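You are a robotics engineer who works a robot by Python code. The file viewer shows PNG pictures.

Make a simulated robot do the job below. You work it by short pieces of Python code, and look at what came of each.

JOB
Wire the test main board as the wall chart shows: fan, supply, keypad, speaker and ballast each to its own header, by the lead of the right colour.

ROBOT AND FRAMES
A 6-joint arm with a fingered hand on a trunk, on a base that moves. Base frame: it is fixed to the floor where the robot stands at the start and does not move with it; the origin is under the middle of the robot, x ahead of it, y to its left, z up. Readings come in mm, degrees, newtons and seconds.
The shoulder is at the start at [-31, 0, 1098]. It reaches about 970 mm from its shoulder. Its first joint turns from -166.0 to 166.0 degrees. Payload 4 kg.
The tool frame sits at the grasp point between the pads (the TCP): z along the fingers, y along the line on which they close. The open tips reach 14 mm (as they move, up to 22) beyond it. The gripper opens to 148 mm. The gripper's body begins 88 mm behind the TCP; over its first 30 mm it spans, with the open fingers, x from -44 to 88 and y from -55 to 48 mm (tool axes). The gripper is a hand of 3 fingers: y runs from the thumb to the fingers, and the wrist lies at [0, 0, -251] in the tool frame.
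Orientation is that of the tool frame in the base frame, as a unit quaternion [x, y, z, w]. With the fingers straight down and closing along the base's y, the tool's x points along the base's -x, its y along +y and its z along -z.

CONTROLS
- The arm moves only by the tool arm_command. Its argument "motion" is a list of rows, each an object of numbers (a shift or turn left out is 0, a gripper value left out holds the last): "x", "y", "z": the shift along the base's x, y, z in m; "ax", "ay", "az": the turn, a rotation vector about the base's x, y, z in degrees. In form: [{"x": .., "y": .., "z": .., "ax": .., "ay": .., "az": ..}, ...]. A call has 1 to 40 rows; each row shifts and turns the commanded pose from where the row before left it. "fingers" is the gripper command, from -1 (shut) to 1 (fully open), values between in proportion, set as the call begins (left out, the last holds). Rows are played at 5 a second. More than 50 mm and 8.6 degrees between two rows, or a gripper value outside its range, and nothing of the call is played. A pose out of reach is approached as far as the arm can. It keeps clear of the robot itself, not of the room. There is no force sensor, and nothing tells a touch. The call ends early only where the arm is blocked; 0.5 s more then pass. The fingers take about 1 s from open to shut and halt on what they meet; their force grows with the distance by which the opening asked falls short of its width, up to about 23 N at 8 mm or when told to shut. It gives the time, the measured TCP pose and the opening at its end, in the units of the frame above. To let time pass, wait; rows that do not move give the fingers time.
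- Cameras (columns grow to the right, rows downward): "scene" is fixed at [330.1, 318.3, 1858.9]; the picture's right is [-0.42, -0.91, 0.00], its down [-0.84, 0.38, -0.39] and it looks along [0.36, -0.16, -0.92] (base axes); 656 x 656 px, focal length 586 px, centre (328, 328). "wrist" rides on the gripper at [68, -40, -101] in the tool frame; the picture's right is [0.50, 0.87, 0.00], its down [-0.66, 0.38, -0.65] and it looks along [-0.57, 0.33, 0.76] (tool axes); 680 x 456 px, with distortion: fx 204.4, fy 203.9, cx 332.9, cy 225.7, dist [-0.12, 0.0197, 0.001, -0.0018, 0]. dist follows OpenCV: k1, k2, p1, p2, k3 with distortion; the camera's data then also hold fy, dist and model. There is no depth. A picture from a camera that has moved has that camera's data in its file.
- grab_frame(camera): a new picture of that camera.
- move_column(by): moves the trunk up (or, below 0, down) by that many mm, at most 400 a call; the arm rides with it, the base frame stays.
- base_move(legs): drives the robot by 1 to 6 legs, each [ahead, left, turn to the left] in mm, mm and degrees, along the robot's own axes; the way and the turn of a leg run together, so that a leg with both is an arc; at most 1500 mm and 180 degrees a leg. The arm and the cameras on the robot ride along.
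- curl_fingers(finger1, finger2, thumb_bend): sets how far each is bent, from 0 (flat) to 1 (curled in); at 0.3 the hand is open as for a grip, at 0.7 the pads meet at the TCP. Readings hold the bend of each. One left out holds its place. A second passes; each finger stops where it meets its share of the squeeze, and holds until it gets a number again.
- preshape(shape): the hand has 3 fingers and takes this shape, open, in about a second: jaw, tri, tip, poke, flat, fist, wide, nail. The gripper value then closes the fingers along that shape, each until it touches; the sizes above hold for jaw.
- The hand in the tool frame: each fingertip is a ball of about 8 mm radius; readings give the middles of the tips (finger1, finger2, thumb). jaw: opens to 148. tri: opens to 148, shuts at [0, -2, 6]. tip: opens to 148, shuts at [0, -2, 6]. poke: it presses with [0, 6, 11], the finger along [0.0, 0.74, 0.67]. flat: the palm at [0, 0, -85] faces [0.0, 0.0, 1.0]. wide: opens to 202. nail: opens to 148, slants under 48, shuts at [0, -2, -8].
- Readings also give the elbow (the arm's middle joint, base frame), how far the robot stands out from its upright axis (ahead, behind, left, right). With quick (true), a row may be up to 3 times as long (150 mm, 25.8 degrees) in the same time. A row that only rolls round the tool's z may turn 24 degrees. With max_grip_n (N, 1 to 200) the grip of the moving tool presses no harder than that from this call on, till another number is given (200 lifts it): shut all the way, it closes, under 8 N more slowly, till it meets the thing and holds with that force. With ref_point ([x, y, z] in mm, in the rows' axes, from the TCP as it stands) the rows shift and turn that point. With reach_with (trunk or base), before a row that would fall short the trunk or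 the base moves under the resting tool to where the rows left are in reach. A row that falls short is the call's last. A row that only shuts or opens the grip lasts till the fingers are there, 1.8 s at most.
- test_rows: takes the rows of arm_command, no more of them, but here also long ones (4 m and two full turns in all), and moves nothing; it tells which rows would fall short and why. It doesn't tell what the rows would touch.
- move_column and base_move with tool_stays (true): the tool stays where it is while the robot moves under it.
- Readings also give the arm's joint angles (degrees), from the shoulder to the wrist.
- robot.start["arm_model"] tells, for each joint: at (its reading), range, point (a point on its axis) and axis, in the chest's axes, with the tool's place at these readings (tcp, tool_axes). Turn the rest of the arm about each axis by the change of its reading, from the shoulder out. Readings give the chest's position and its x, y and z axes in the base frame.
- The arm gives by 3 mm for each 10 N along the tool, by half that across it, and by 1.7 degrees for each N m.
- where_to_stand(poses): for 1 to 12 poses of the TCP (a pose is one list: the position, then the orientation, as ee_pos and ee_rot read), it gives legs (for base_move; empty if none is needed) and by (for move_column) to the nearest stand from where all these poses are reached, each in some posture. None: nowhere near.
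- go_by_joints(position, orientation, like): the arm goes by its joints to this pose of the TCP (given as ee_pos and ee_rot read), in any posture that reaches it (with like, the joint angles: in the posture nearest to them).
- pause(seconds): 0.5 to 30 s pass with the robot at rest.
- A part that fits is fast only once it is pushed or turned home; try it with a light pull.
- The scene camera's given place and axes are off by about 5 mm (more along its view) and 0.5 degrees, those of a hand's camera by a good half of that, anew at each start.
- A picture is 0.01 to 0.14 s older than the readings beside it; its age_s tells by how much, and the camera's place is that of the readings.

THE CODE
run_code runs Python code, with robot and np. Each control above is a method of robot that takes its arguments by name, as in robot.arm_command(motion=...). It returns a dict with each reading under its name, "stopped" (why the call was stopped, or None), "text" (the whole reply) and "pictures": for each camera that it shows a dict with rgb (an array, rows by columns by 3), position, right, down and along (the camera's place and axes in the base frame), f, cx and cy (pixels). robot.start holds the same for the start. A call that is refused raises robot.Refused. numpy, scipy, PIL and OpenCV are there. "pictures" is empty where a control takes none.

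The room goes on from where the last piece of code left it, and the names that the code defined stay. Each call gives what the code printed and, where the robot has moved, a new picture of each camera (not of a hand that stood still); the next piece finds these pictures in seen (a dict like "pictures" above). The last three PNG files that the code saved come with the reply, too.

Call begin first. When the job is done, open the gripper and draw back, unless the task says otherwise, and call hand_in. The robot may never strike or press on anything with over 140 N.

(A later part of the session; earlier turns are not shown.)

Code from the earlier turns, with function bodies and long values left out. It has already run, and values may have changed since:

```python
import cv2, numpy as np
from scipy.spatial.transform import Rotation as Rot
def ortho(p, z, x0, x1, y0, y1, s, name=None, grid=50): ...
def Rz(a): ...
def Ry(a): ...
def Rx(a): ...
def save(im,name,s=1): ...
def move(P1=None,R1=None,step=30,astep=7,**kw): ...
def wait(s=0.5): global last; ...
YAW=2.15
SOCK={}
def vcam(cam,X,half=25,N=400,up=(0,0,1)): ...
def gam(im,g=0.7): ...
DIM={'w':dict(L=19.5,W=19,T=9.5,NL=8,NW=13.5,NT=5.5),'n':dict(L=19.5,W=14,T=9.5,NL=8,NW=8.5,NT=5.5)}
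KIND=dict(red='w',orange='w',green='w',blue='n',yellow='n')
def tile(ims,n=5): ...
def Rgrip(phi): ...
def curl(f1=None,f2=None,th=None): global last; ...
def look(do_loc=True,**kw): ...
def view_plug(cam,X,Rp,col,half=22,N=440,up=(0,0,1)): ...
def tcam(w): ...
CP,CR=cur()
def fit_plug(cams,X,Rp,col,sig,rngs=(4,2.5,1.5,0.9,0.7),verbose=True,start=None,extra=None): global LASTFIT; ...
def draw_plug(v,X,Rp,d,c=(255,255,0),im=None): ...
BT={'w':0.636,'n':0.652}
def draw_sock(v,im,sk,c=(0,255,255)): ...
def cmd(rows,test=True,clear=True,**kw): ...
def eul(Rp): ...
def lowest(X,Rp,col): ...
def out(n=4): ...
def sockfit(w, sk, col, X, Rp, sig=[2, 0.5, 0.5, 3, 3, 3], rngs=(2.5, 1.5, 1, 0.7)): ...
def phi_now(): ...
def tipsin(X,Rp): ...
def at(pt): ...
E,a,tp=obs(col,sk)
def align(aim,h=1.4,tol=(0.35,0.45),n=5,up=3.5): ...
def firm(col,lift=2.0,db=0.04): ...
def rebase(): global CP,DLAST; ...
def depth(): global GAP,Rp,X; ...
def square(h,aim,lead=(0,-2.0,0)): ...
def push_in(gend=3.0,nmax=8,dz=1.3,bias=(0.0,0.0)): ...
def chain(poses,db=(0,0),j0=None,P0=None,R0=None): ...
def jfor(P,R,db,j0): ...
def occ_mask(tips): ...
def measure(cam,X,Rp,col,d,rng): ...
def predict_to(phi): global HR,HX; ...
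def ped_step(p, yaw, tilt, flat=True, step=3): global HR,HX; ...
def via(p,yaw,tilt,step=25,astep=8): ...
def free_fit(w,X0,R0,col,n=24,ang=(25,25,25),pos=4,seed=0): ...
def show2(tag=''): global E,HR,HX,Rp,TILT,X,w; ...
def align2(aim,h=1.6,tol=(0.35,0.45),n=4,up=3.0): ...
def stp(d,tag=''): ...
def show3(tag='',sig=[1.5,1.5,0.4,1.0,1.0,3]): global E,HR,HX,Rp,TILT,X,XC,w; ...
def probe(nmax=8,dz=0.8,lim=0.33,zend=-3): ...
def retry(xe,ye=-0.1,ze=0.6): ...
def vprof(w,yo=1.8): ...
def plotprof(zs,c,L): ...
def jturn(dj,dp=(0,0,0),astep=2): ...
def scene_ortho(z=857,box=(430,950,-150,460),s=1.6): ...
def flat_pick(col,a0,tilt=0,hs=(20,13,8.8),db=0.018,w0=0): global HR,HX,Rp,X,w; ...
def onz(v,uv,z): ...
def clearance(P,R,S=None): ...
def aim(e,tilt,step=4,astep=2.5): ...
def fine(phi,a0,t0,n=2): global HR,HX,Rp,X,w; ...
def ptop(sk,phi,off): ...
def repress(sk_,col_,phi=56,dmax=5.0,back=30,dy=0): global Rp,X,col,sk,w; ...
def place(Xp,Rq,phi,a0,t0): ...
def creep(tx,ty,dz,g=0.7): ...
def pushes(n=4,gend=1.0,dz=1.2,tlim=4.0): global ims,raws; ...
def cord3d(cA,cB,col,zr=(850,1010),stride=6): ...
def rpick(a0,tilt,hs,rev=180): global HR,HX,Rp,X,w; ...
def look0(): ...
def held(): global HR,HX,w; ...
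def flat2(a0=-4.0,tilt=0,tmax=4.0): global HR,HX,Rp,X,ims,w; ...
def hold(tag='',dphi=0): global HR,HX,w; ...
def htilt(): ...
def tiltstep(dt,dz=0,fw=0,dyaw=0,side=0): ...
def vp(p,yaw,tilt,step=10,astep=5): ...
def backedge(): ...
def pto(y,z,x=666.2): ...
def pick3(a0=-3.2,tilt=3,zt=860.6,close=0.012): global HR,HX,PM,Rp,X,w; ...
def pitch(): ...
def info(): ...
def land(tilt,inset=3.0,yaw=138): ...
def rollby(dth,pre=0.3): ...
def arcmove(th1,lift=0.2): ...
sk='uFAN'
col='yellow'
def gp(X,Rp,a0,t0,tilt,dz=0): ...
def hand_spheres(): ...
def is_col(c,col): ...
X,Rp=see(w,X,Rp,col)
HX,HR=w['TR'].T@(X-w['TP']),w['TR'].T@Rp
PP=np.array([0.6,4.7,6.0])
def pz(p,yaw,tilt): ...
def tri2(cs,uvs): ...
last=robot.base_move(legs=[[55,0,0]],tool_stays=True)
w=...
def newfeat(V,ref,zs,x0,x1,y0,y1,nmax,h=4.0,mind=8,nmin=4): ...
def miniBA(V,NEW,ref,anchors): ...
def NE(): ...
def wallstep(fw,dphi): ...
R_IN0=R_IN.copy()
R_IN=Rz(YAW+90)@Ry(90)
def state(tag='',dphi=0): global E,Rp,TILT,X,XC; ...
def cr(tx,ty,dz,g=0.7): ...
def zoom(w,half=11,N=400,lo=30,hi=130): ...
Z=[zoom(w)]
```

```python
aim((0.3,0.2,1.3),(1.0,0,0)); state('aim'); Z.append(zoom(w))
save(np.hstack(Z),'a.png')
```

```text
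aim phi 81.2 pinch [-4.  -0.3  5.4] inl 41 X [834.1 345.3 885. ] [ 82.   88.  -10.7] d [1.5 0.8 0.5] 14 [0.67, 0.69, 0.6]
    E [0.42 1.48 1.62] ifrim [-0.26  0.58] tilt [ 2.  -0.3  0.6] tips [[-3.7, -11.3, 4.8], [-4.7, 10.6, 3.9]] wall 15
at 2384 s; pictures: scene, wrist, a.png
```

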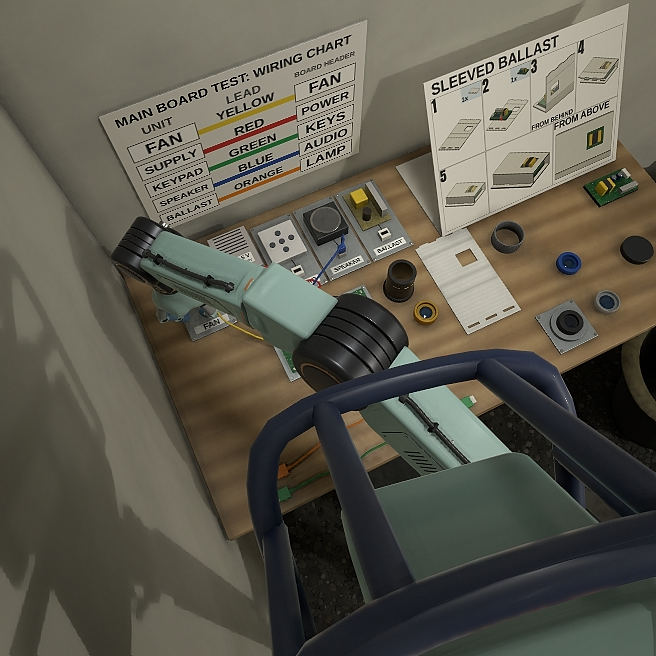

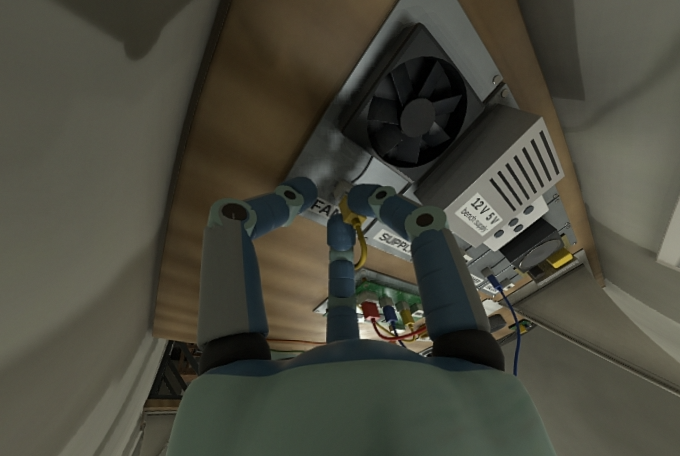

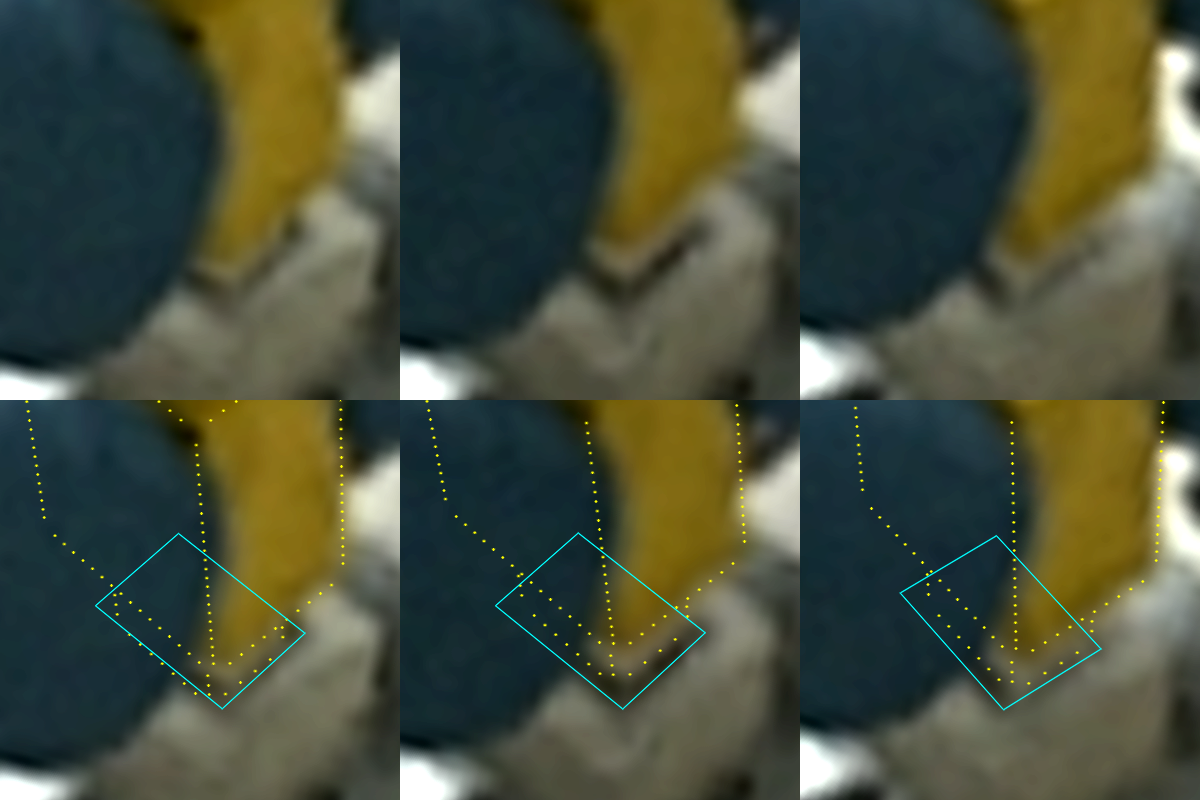

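```python
Z=[];ims=[];raws=[]
move(CP+[0.3,-1.1,-0.6]); wait(); w=look(verbose=False); Z.append(zoom(w)); print(w['d'][:3].round(1),(at(HX+HR@[17.68,0,0])-SOCK[sk]).round(1))
for i in range(2):
    move(CP+[0,0,-1.1]); wait(); w=look(verbose=False); Z.append(zoom(w)); print(w['d'][:3].round(1),(at(HX+HR@[17.68,0,0])-SOCK[sk]).round(1),last['fingertips'][:2])
state('dn'); Z.append(zoom(w))
save(np.hstack(Z),'a.png')
```

```text
[1.2 1.9 1. ] [0.4 1.5 1.6]
[1.6 1.1 1.2] [0.8 0.6 0.7] [[12.8, 5.9, 7.0], [-9.0, 5.6, 4.6]]
[1.5 1.  1.9] [0.7 0.6 0.3] [[12.8, 5.9, 7.0], [-9.0, 5.6, 4.6]]
dn phi 80.5 pinch [-3.3 -0.4  5.2] inl 45 X [834.2 344.5 884.3] [95.5 87.3  2.6] d [1.5 1.  1.9] 14 [0.67, 0.69, 0.6]
    E [0.37 0.92 0.86] ifrim [0.01 0.44] tilt [2.7 0.2 0.8] tips [[-3.2, -11.4, 4.6], [-4.0, 10.5, 3.8]] wall 16
at 2387 s; pictures: scene, wrist, a.png
```

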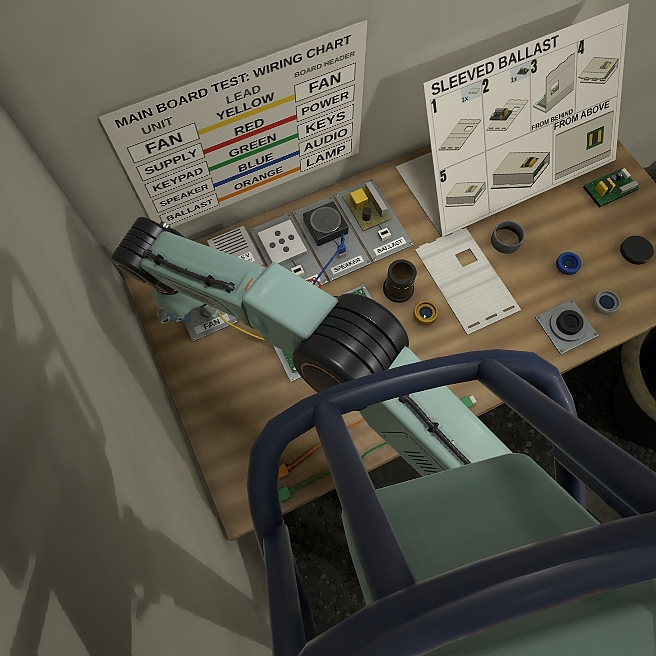

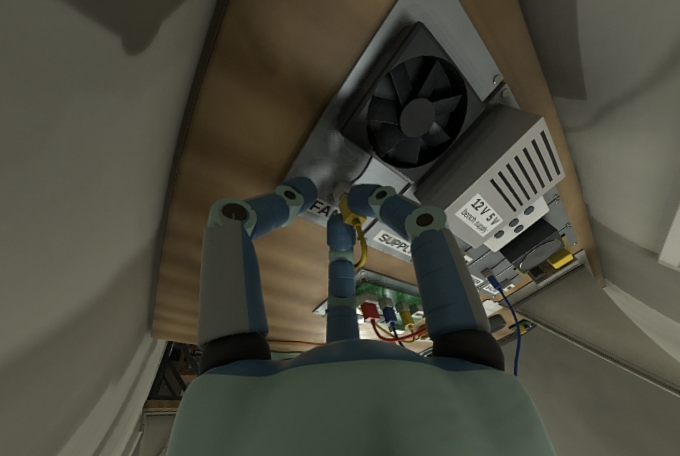

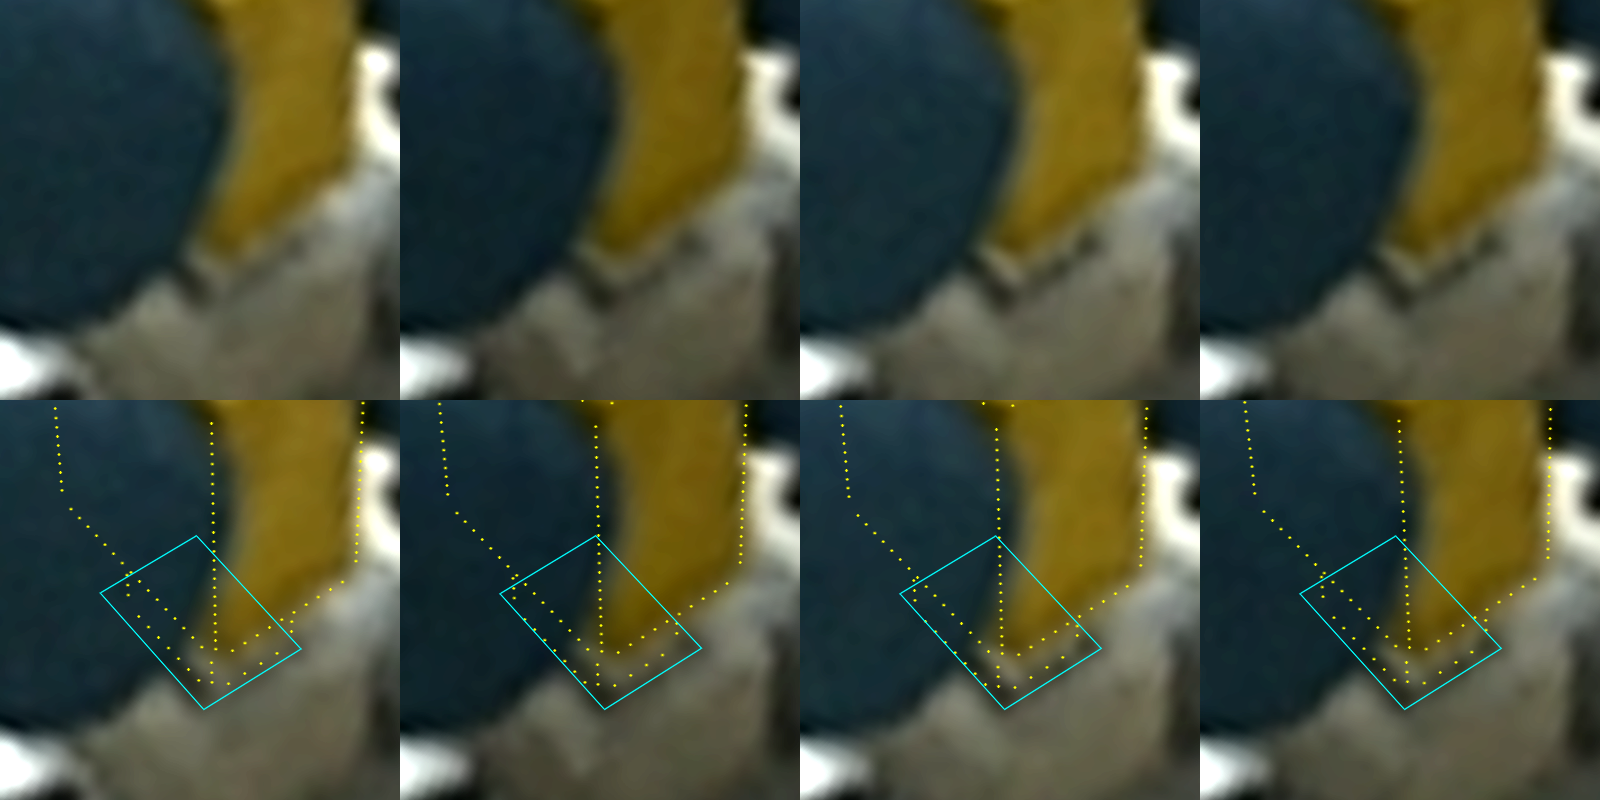

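```python
Z=[];ims=[];raws=[]
for v in ([0.7,0,0.7],[0.6,-0.2,-0.2],[0.0,0,-1.0]):
    move(CP+v); wait(); w=look(verbose=False); Z.append(zoom(w)); print(w['d'][:3].round(1),(at(HX+HR@[17.68,0,0])-SOCK[sk]).round(1),last['fingertips'][:2])
state('dn'); Z.append(zoom(w))
save(np.hstack(Z),'a.png')
```

```text
[1.8 1.4 1.1] [1.4 1.3 0.7] [[12.8, 5.9, 7.0], [-8.6, 4.7, 4.6]]
[1.2 1.6 1.2] [1.3 1.3 0.6] [[12.8, 5.9, 7.0], [-8.6, 4.7, 4.6]]
[0.9 1.5 1.4] [ 1.1  1.2 -0.2] [[12.8, 5.9, 7.0], [-8.6, 4.7, 4.6]]
dn phi 79.3 pinch [-2.5 -0.3  4.8] inl 46 X [835.3 345.3 883.9] [ 72.3  85.8 -20.8] d [0.9 1.5 1.3] 14 [0.67, 0.69, 0.6]
    E [1.92 2.04 0.53] ifrim [1.7  1.75] tilt [ 4.  -1.3  0.9] tips [[-2.1, -11.1, 4.1], [-3.4, 10.4, 4.3]] wall 17
at 2396 s; pictures: scene, wrist, a.png
```

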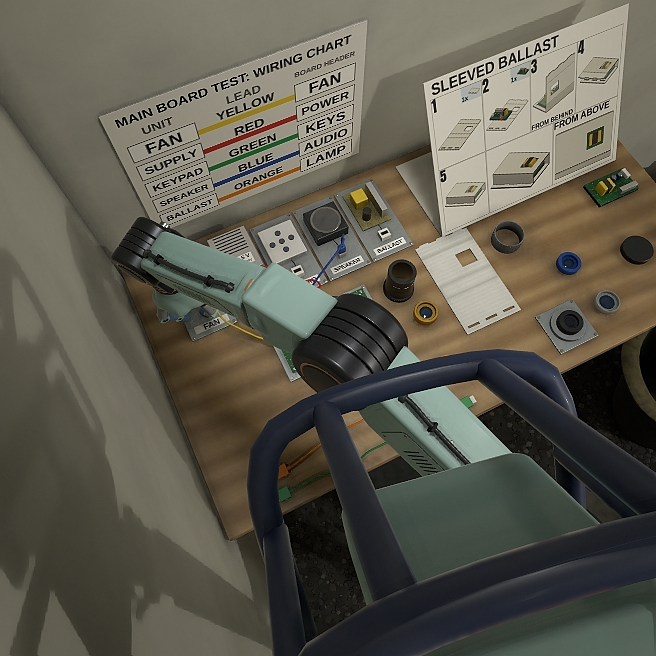

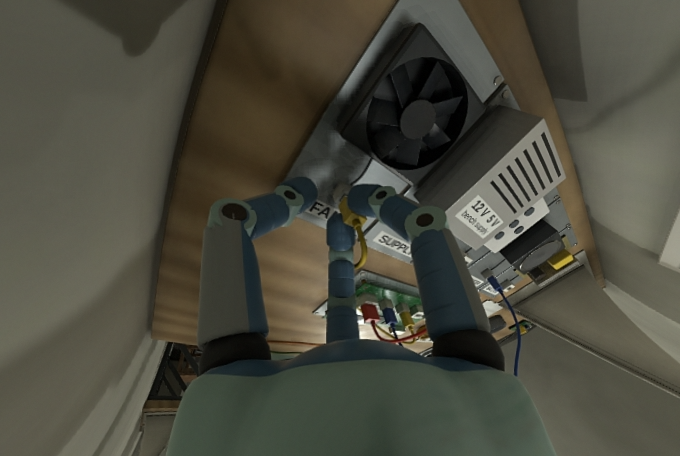

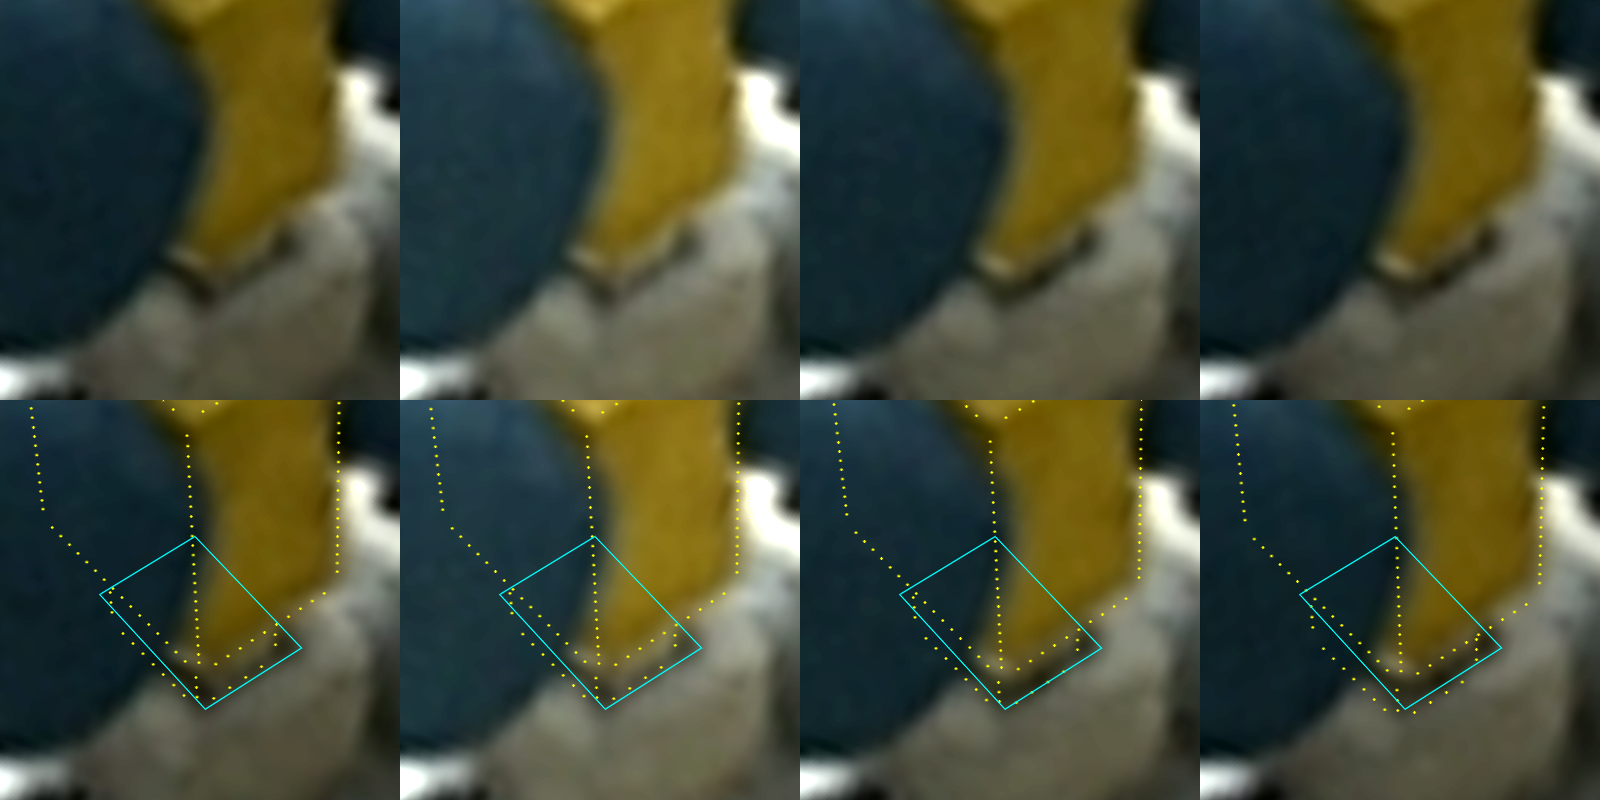

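```python
def zoom2(w,half=20,N=400,lo=30,hi=150):
    v=vcam(w['cam'],SOCK[sk]+[0,0,8],half,N); im=np.clip((v['rgb'].astype(float)-lo*0.5)*255/(hi-lo*0.5),0,255).astype(np.uint8); v['rgb']=im.copy()
    o=draw_plug(v,X,Rp,DIM[KIND[col]]); draw_sock(v,o,sk); return np.vstack([im,o])
Z=[];ims=[];raws=[]
X,Rp,GAP,a=sockfit(w,sk,col,X-[1,1,2],Rp,sig=[3,3,3,4,4,4]); print('gap',GAP,a,LASTFIT['inl'],tipsin(X,Rp)); Z.append(zoom2(w))
Ws=[]
for i in range(2):
    move(CP+[0,0,-1.2]); wait(); w=look(verbose=False); Ws.append(w); print(w['d'][:3].round(1),at(PP).round(1),last['fingertips'][:2])
for w in Ws:
    X,Rp,GAP,a=sockfit(w,sk,col,X-[0,0,0.7],Rp,sig=[3,3,3,4,4,4]); print('gap',GAP,a,LASTFIT['inl'],tipsin(X,Rp)); Z.append(zoom2(w))
save(np.hstack(Z),'a.png')
```

```text
gap 6.141286590972708 [2.82 0.34 1.84] 44 [[-4.5, -12.6, 5.6], [-5.1, 9.0, 6.1]]
[1.3 0.9 1.7] [834.2 349.2 885.7] [[12.8, 5.9, 7.0], [-8.6, 4.7, 4.6]]
[1.4 1.9 0.7] [834.3 350.1 883.6] [[8.7, 4.0, 5.9], [-11.6, 4.3, 8.1]]
gap 6.287115147220174 [3.19 1.46 0.72] 50 [[-4.1, -8.0, 7.3], [-0.2, 11.9, 5.1]]
gap 7.925702211557631 [ 2.84 -2.97 -0.71] 15 [[0.4, -9.7, 8.1], [2.8, 10.4, 5.5]]
at 2405 s; pictures: scene, wrist, a.png
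```

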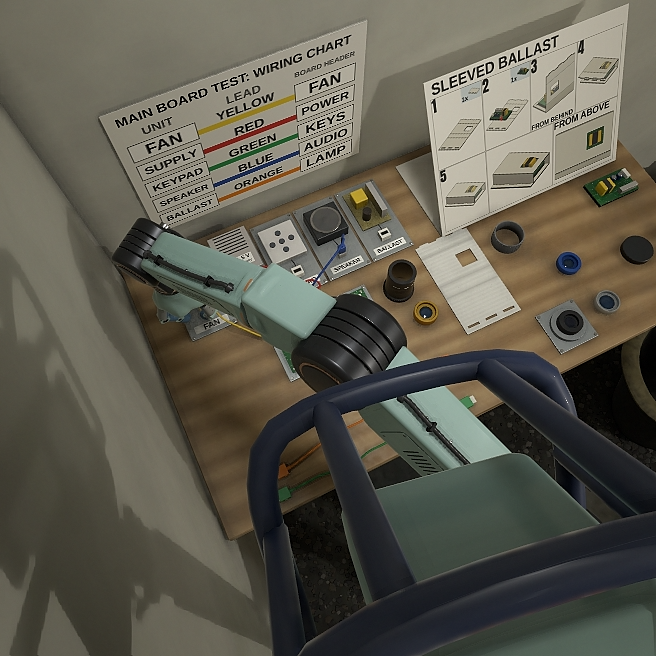

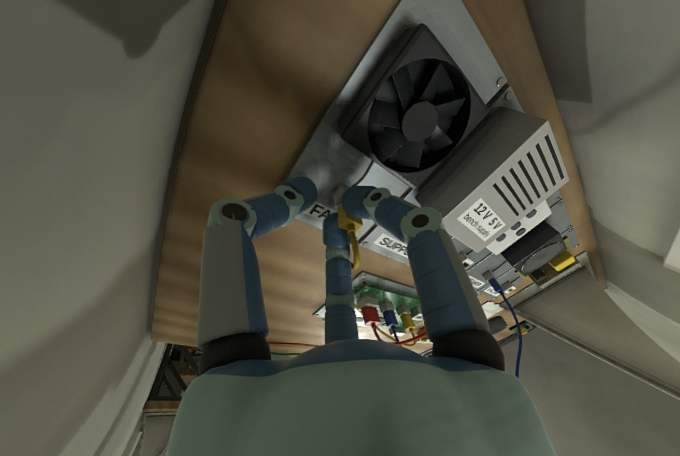

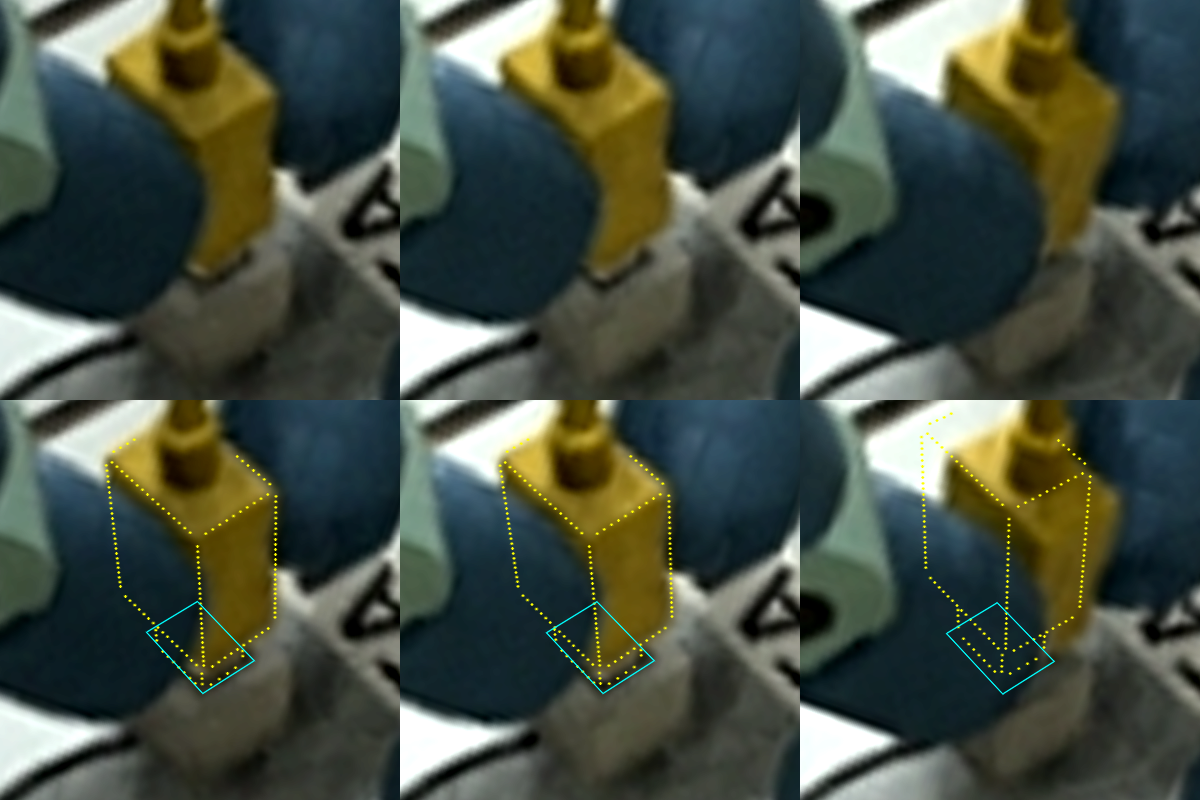

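```python
m=at(np.array(last['fingertips'][:2]).mean(0))
rs=np.random.RandomState(0); res=[]
for i in range(40):
    R1=Rot.from_rotvec(rs.randn(3)*[8,8,8]+[-4,-5,0],degrees=True).as_matrix()@R_IN; X1=SOCK[sk]+[-1.5,1.5,17.5]+rs.randn(3)*[1,1,1.5]
    X2,R2=fit_plug(w['cam'],X1,R1,col,[3,3,3,10,10,10],rngs=(3,2,1.2,0.8),verbose=False,extra=lambda X,R:[((m-X)@R[:,1])/0.8])
    res.append((LASTFIT['inl'],X2,R2))
res.sort(key=lambda r:-r[0])
for n_,X2,R2 in res[:6]: print(n_,(X2+R2[:,0]*17.68-SOCK[sk]).round(1),Rot.from_matrix(R2@R_IN.T).as_rotvec(degrees=True).round(1),tipsin(X2,R2))
X,Rp=res[0][1:]
save(np.hstack([zoom2(w,22,500)]),'a.png')
```

```text
57 [ 0.4  0.3 -0.6] [-4.2 -5.4  2.1] [[-0.9, -10.2, 5.0], [1.0, 10.1, 3.8]]
57 [ 0.4  0.3 -0.6] [-4.1 -5.4  2.1] [[-0.9, -10.2, 5.0], [1.0, 10.1, 3.8]]
57 [ 0.4  0.3 -0.8] [-3.9 -5.5  2.1] [[-1.0, -10.3, 5.0], [0.8, 10.0, 3.8]]
56 [ 0.5  0.4 -0.5] [-4.1 -5.5  1.9] [[-0.8, -10.1, 5.0], [1.0, 10.2, 3.7]]
56 [ 0.3  0.3 -0.5] [-4.1 -5.2  2.1] [[-0.9, -10.2, 5.0], [1.0, 10.1, 3.7]]
56 [ 0.3  0.3 -0.8] [-3.9 -5.4  2.2] [[-1.1, -10.3, 5.0], [0.8, 10.0, 3.9]]
at 2405 s; pictures: a.png
```

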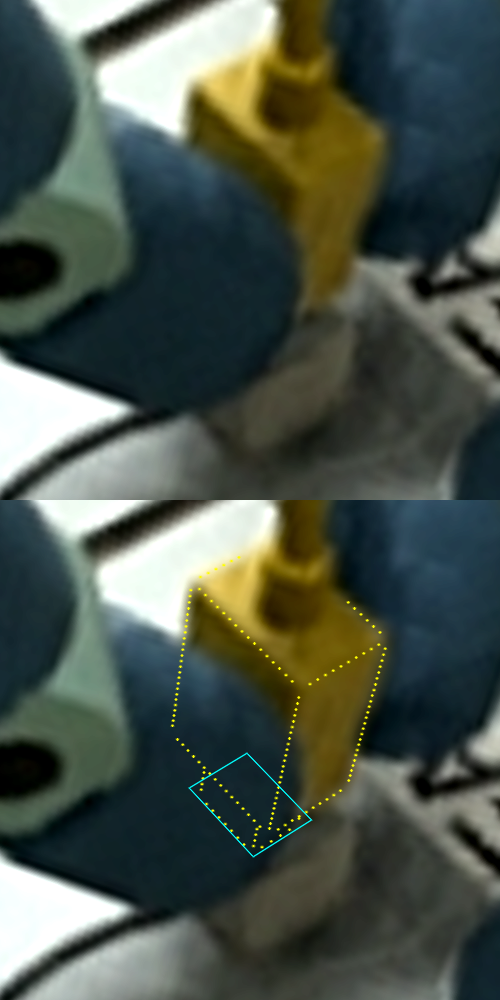

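```python
def insock(tag='',n=6):
    global w,X,Rp,GAP,TILT,HX,HR,E
    w=look(verbose=False,skip=('s'+sk,)); m=at(np.array(last['fingertips'][:2]).mean(0)); best=None; rs=np.random.RandomState(1)
    def ex(X,R):
        s=(X[2]-SOCK[sk][2]+1)/(-R[2,0]); p=X+R[:,0]*s; return np.r_[(p-SOCK[sk])[:2]/0.5,((m-X)@R[:,1])/1.0]
    X0,R0=X.copy(),Rp.copy(); N=X0+R0[:,0]*17.68
    for i in range(n):
        Q=Rot.from_rotvec(rs.randn(3)*[3,3,2]*(i>0),degrees=True).as_matrix(); X1=N+Q@(X0-N)+[0,0,-abs(rs.randn())*1.5*(i>0)]
        X2,R2=fit_plug(w['cam'],X1,Q@R0,col,[3,3,3,5,6,6],rngs=(2.5,1.5,0.9,0.7),verbose=False,extra=ex)
        if best is None or LASTFIT['inl']>best[0]: best=(LASTFIT['inl'],X2,R2)
    _,X,Rp=best; HX,HR=w['TR'].T@(X-w['TP']),w['TR'].T@Rp
    GAP=X[2]-SOCK[sk][2]-9.97; TILT=Rot.from_matrix(Rp@R_IN.T).as_rotvec(degrees=True); E=X+Rp[:,0]*17.68-SOCK[sk]
    print(tag,'gap %.2f'%GAP,'nose',E.round(1),'tilt',TILT.round(1),'tips',tipsin(X,Rp),'inl',best[0],'d',w['d'][:3].round(1),last['fingertips'][:2]); Z.append(zoom2(w))
Z=[]
move(CP+[1.3,-1.0,0.0],step=0.8); wait(); insock('a',4)
move(CP+[-0.22*TILT[1],0.22*TILT[0],0.0],step=0.8); wait(); insock('b',4)
save(np.hstack(Z),'a.png')
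```

```text
a gap 8.67 nose [0.2 0.6 1.1] tilt [-4.3 -6.5 -2.5] tips [[2.8, -14.0, 2.6], [1.7, 7.3, 0.1]] inl 58 d [1.7 0.4 0.3] [[11.1, 4.7, 6.9], [-10.4, 4.6, 6.5]]
b gap 10.67 nose [-0.2  0.4  3.1] tilt [-5.5 -2.   1. ] tips [[3.7, -11.1, 0.1], [5.0, 9.9, 0.2]] inl 7 d [1.3 1.3 0.8] [[7.7, 6.1, 7.3], [-13.3, 4.8, 7.6]]
at 2410 s; pictures: scene, wrist, a.png
```

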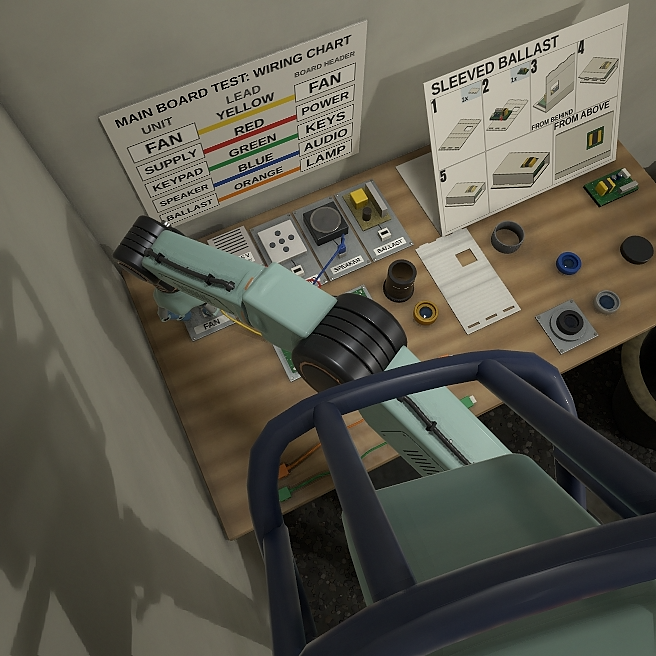

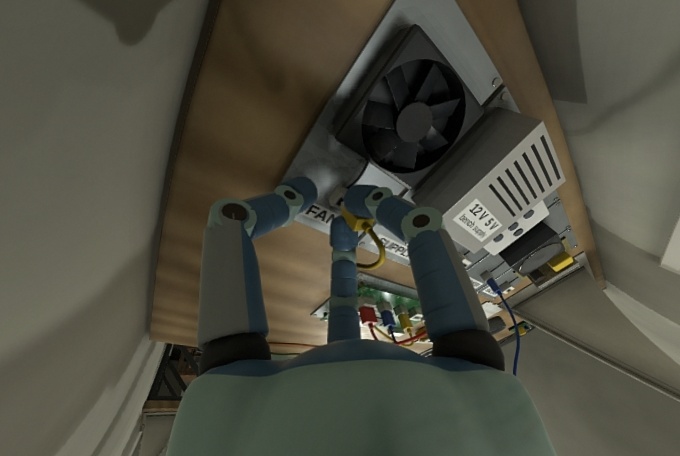

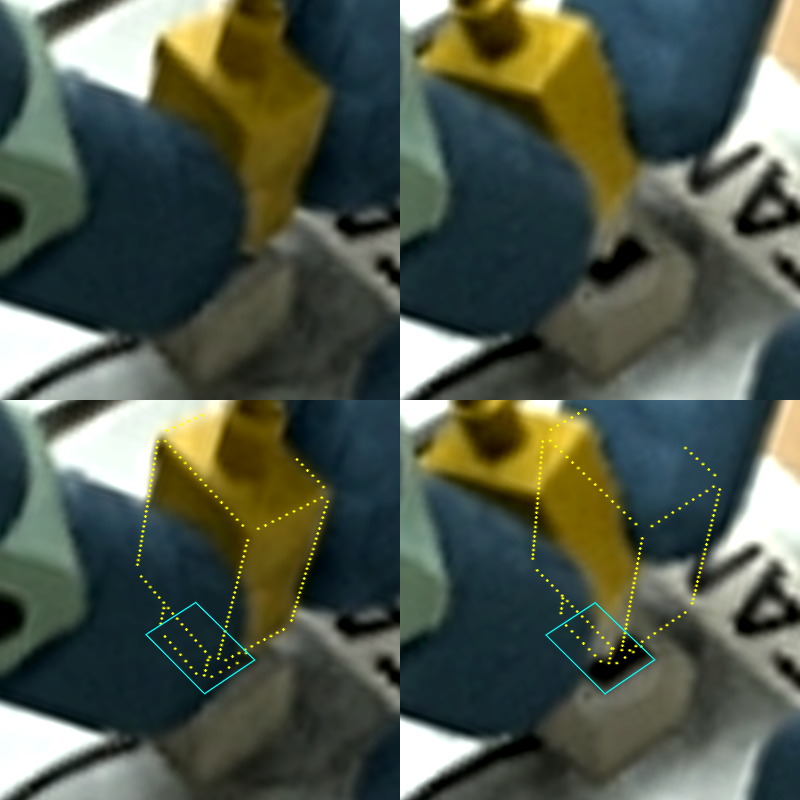

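```python
mt=np.array(last['fingertips'][:2]).mean(0); tc=tcam(w)
rs=np.random.RandomState(0); res=[]
for i in range(50):
    R1=Rgrip(55+rs.randn()*12)@Rot.from_rotvec(rs.randn(3)*[6,0,6],degrees=True).as_matrix(); X1=mt-R1@(np.array([6,0,3])+rs.randn(3)*[2.5,0.5,2])
    X2,R2=fit_plug(tc,X1,R1,col,[3,3,3,10,10,10],rngs=(3,2,1.2,0.8),verbose=False,extra=lambda X,R:[((mt-X)@R[:,1])/0.8])
    res.append((LASTFIT['inl'],X2,R2))
res.sort(key=lambda r:-r[0])
for n_,HX,HR in res[:5][::-1]: print(n_,'phi %.1f'%phi_now(),((np.array(last['fingertips'][:2])-HX)@HR).round(1).tolist(),HR[:,1].round(2),(at(HX+HR@[17.68,0,0])-SOCK[sk]).round(1))
v=vcam(tc,[0,5,2],32,600,(0,0,-1)); v['rgb']=gam(v['rgb'],0.7); save(np.hstack([v['rgb'].copy(),draw_plug(v,HX,HR,DIM[KIND[col]])]),'a.png')
```

```text
36 phi 65.2 [[1.6, -10.0, 6.4], [3.6, 10.5, 10.6]] [-0.99  0.16  0.02] [ 2.2 -1.2 -0.6]
40 phi 69.0 [[1.4, -9.3, 4.4], [6.9, 10.3, 9.6]] [-0.95  0.27 -0.14] [ 0.1 -1.4  1.4]
41 phi 68.5 [[1.3, -9.8, 6.1], [4.9, 10.5, 10.5]] [-0.98  0.2  -0.06] [ 1.2 -2.2  0.1]
42 phi 68.3 [[1.1, -10.1, 6.1], [4.5, 10.1, 10.9]] [-0.98  0.21 -0.05] [ 1.2 -2.3 -0.2]
43 phi 68.8 [[1.2, -9.9, 5.9], [4.8, 10.3, 10.7]] [-0.97  0.21 -0.06] [ 1.2 -2.3  0. ]
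at 2410 s; pictures: a.png
```

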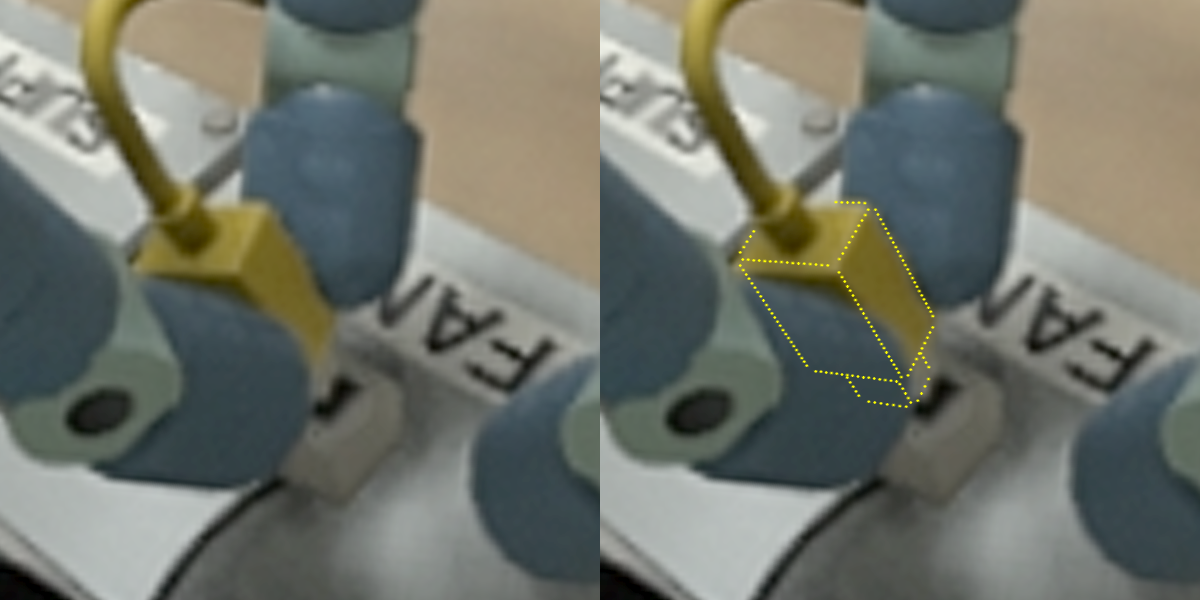

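```python
ims=[];raws=[]
rows=[dict(z=0.003),dict(x=-0.008,y=-0.002),dict(x=-0.010,y=-0.002),dict(x=-0.008,y=-0.002,z=-0.005),dict(x=-0.010,y=-0.001,z=-0.004),dict(x=-0.012),dict(x=-0.012),dict(x=-0.008,z=-0.002)]
cmd(rows); wait(); w=look(); print(last['fingertips'][:2],last['bend'],at(PP).round(1))
v=vcam(tcam(w),[0,5,2],45,600,(0,0,-1)); save(gam(v['rgb'],0.7),'a.png')
```

```text
loc [ 1.    2.94 -0.05  0.12 -0.18  0.13] inl 19 / 21 med 0.22
[[5.8, -1.2, 3.3], [-4.4, 16.3, 5.4]] [0.72, 0.67, 0.6] [768.6 342.3 874.8]
at 2412 s; pictures: scene, wrist, a.png
```

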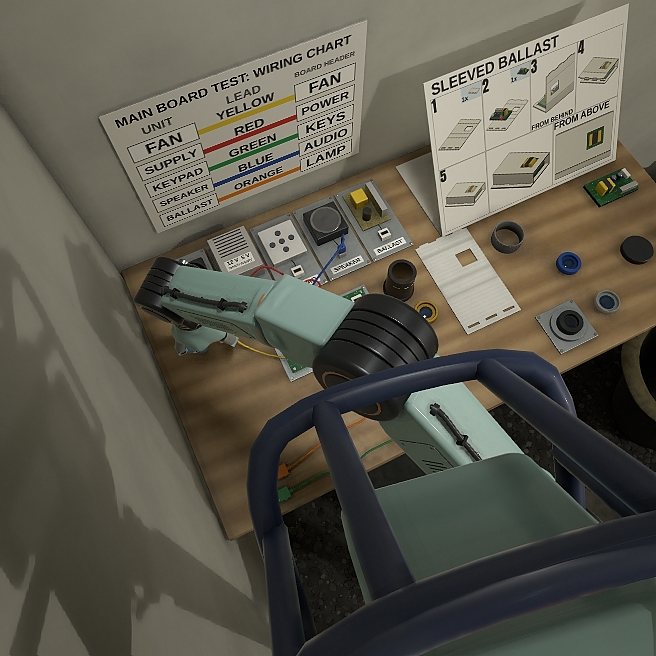

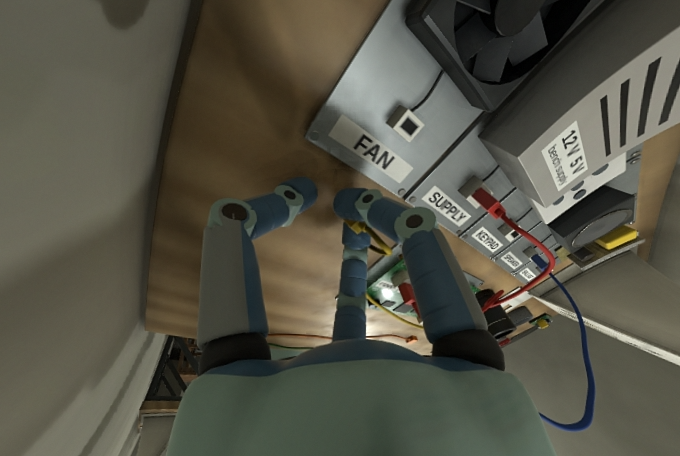

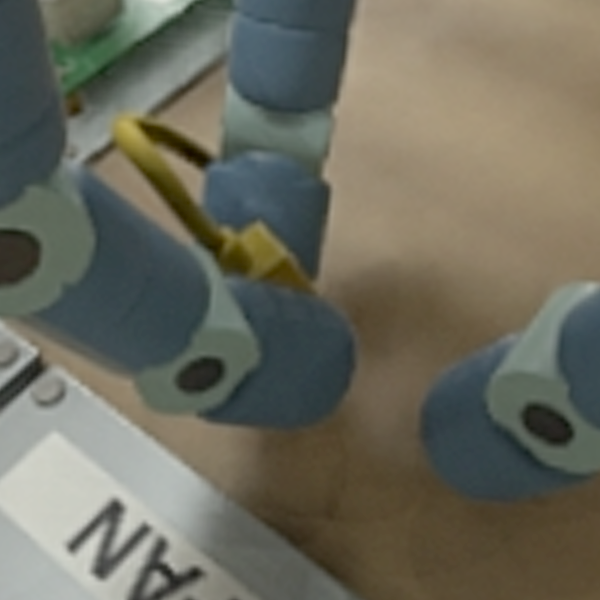

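```python
ims=[]
curl(0.66,0.65,0.6); wait(); w=look(verbose=False); ims.append(gam(vcam(w['cam'],at(PP)-[0,0,8],50,450)['rgb'],0.7))
curl(0.6,0.6,0.6); wait(); w=look(verbose=False); ims.append(gam(vcam(w['cam'],at(PP)-[0,0,8],50,450)['rgb'],0.7))
PP=np.array([0,8.2,5.9]); TY=8.2
vp((768,338,900),92,8,step=6,astep=4); wait(); w=look(); ims.append(gam(vcam(w['cam'],[765,335,860],60,450)['rgb'],0.7))
save(tile(ims,3),'a.png')
```

```text
loc [ 2.09 -0.03  2.58  0.12  0.06 -0.08] inl 11 / 17 med 0.28
at 2418 s; pictures: scene, wrist, a.png
```

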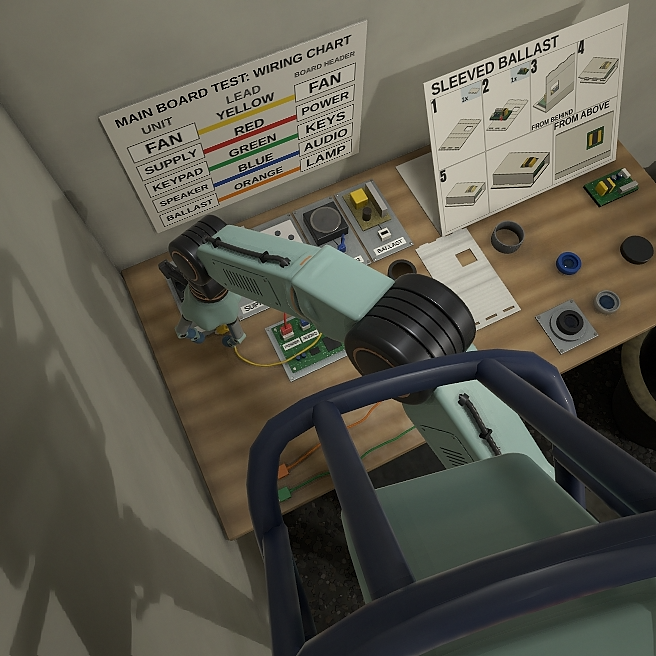

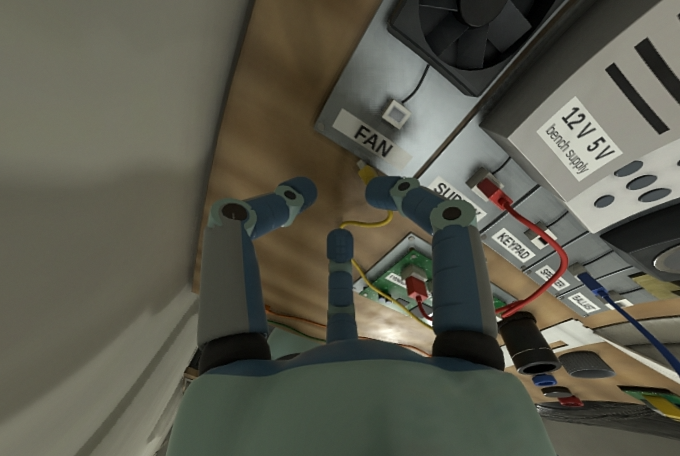

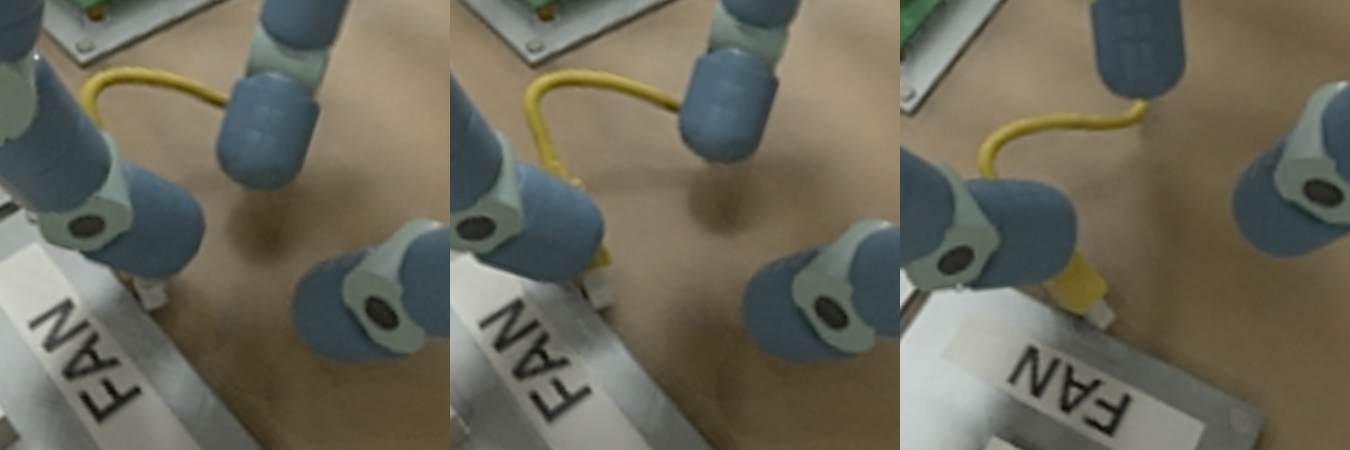

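```python
KIND['yellow']='n'; b=BT['n']; R_IN=R_IN0.copy()
cams=[]
vp((785,322,900),80,15,step=6,astep=4); wait(); w=look(); cams.append(w['cam'])
vp((778,335,895),55,25,step=6,astep=5); wait(); w=look(); cams.append(w['cam']); print(last['joint angles'])
save(np.hstack([gam(vcam(c,[785,330,860],40,600)['rgb'],0.7) for c in cams]),'a.png')
save(ortho(cams[0],858,720,830,270,380,7,grid=10),'b.png')
```

```text
loc [ 1.74  1.06  0.97 -0.11  0.32  0.05] inl 16 / 23 med 0.28
loc [ 1.33  0.77 -0.35 -0.03 -0.03  0.02] inl 16 / 21 med 0.16
[-22.8, 24.1, 0.0, 99.2, 20.2, 27.2, 131.0]
at 2421 s; pictures: scene, wrist, a.png, b.png
```

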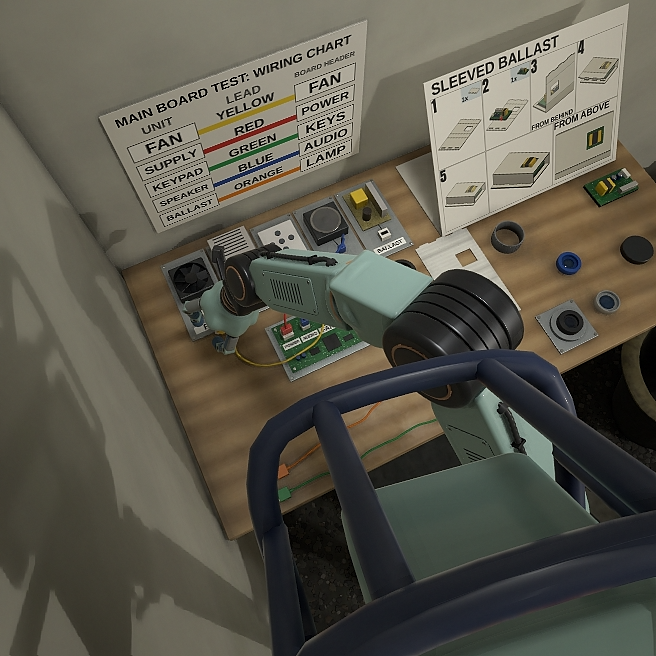

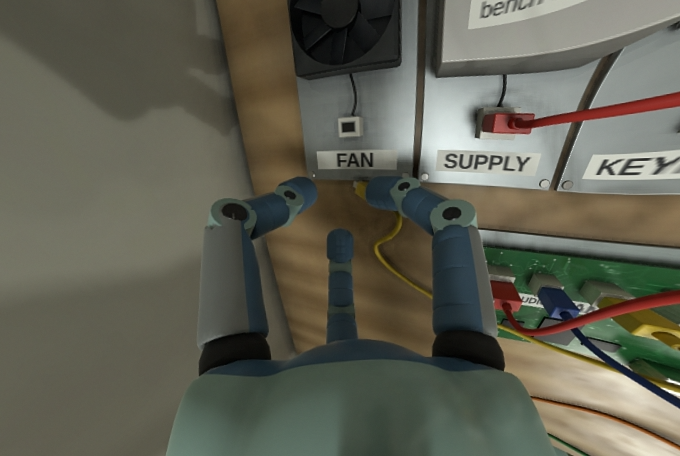

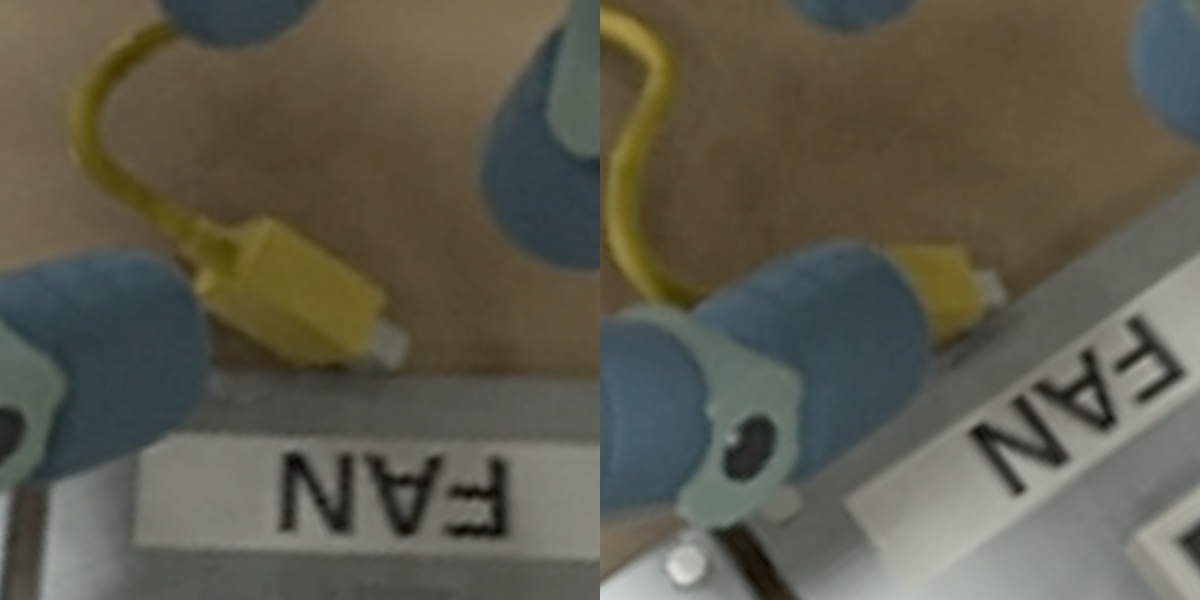

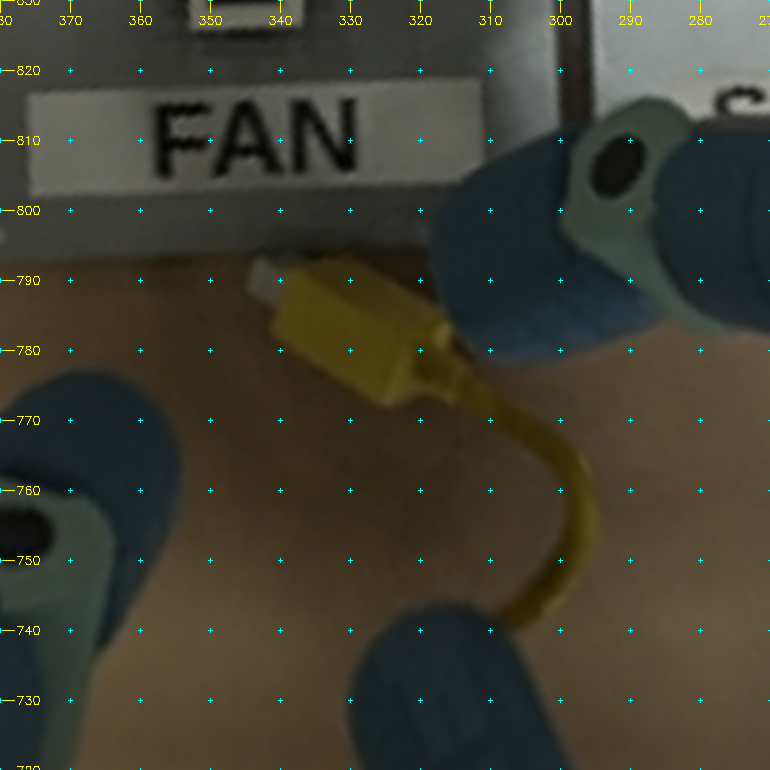

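```python
rs=np.random.RandomState(0); res=[]
for i in range(60):
    R1=Rz(72+rs.randn()*8)@Ry(25+rs.randn()*10)@Rx(rs.uniform(-90,90)); X1=np.array([785,328,862.])+rs.randn(3)*[1.5,1.5,1.5]
    X2,R2=fit_plug(cams,X1,R1,col,[4,4,4,15,12,12],rngs=(3.5,2.2,1.2,0.8),verbose=False,extra=lambda X,R:[(lowest(X,R,col)-851)/1.0])
    res.append((LASTFIT['inl'],X2,R2))
res.sort(key=lambda r:-r[0])
for n_,X2,R2 in res[:8]: print(n_,X2.round(1),eul(R2),lowest(X2,R2,col).round(1))
X,Rp=res[0][1:]
save(np.vstack([view_plug(c,X,Rp,col,25,450) for c in cams]),'a.png')
```

```text
99 [786.1 328.6 863.2] [ 69.2  26.9 -93.3] 851.6
97 [786.5 328.4 864.5] [72.4 33.4 88.3] 851.4
95 [786.1 328.7 863.1] [ 68.4  25.8 -93.6] 851.7
93 [786.  328.7 863.1] [68.5 25.9 86.2] 851.6
93 [785.9 328.6 862.9] [69.  26.5 86. ] 851.3
92 [786.  328.7 862.9] [68.3 25.6 86.1] 851.6
91 [786.  328.6 863. ] [68.8 26.2 86.4] 851.6
91 [786.  328.6 863.1] [69.  26.6 86.2] 851.5
at 2421 s; pictures: a.png
```

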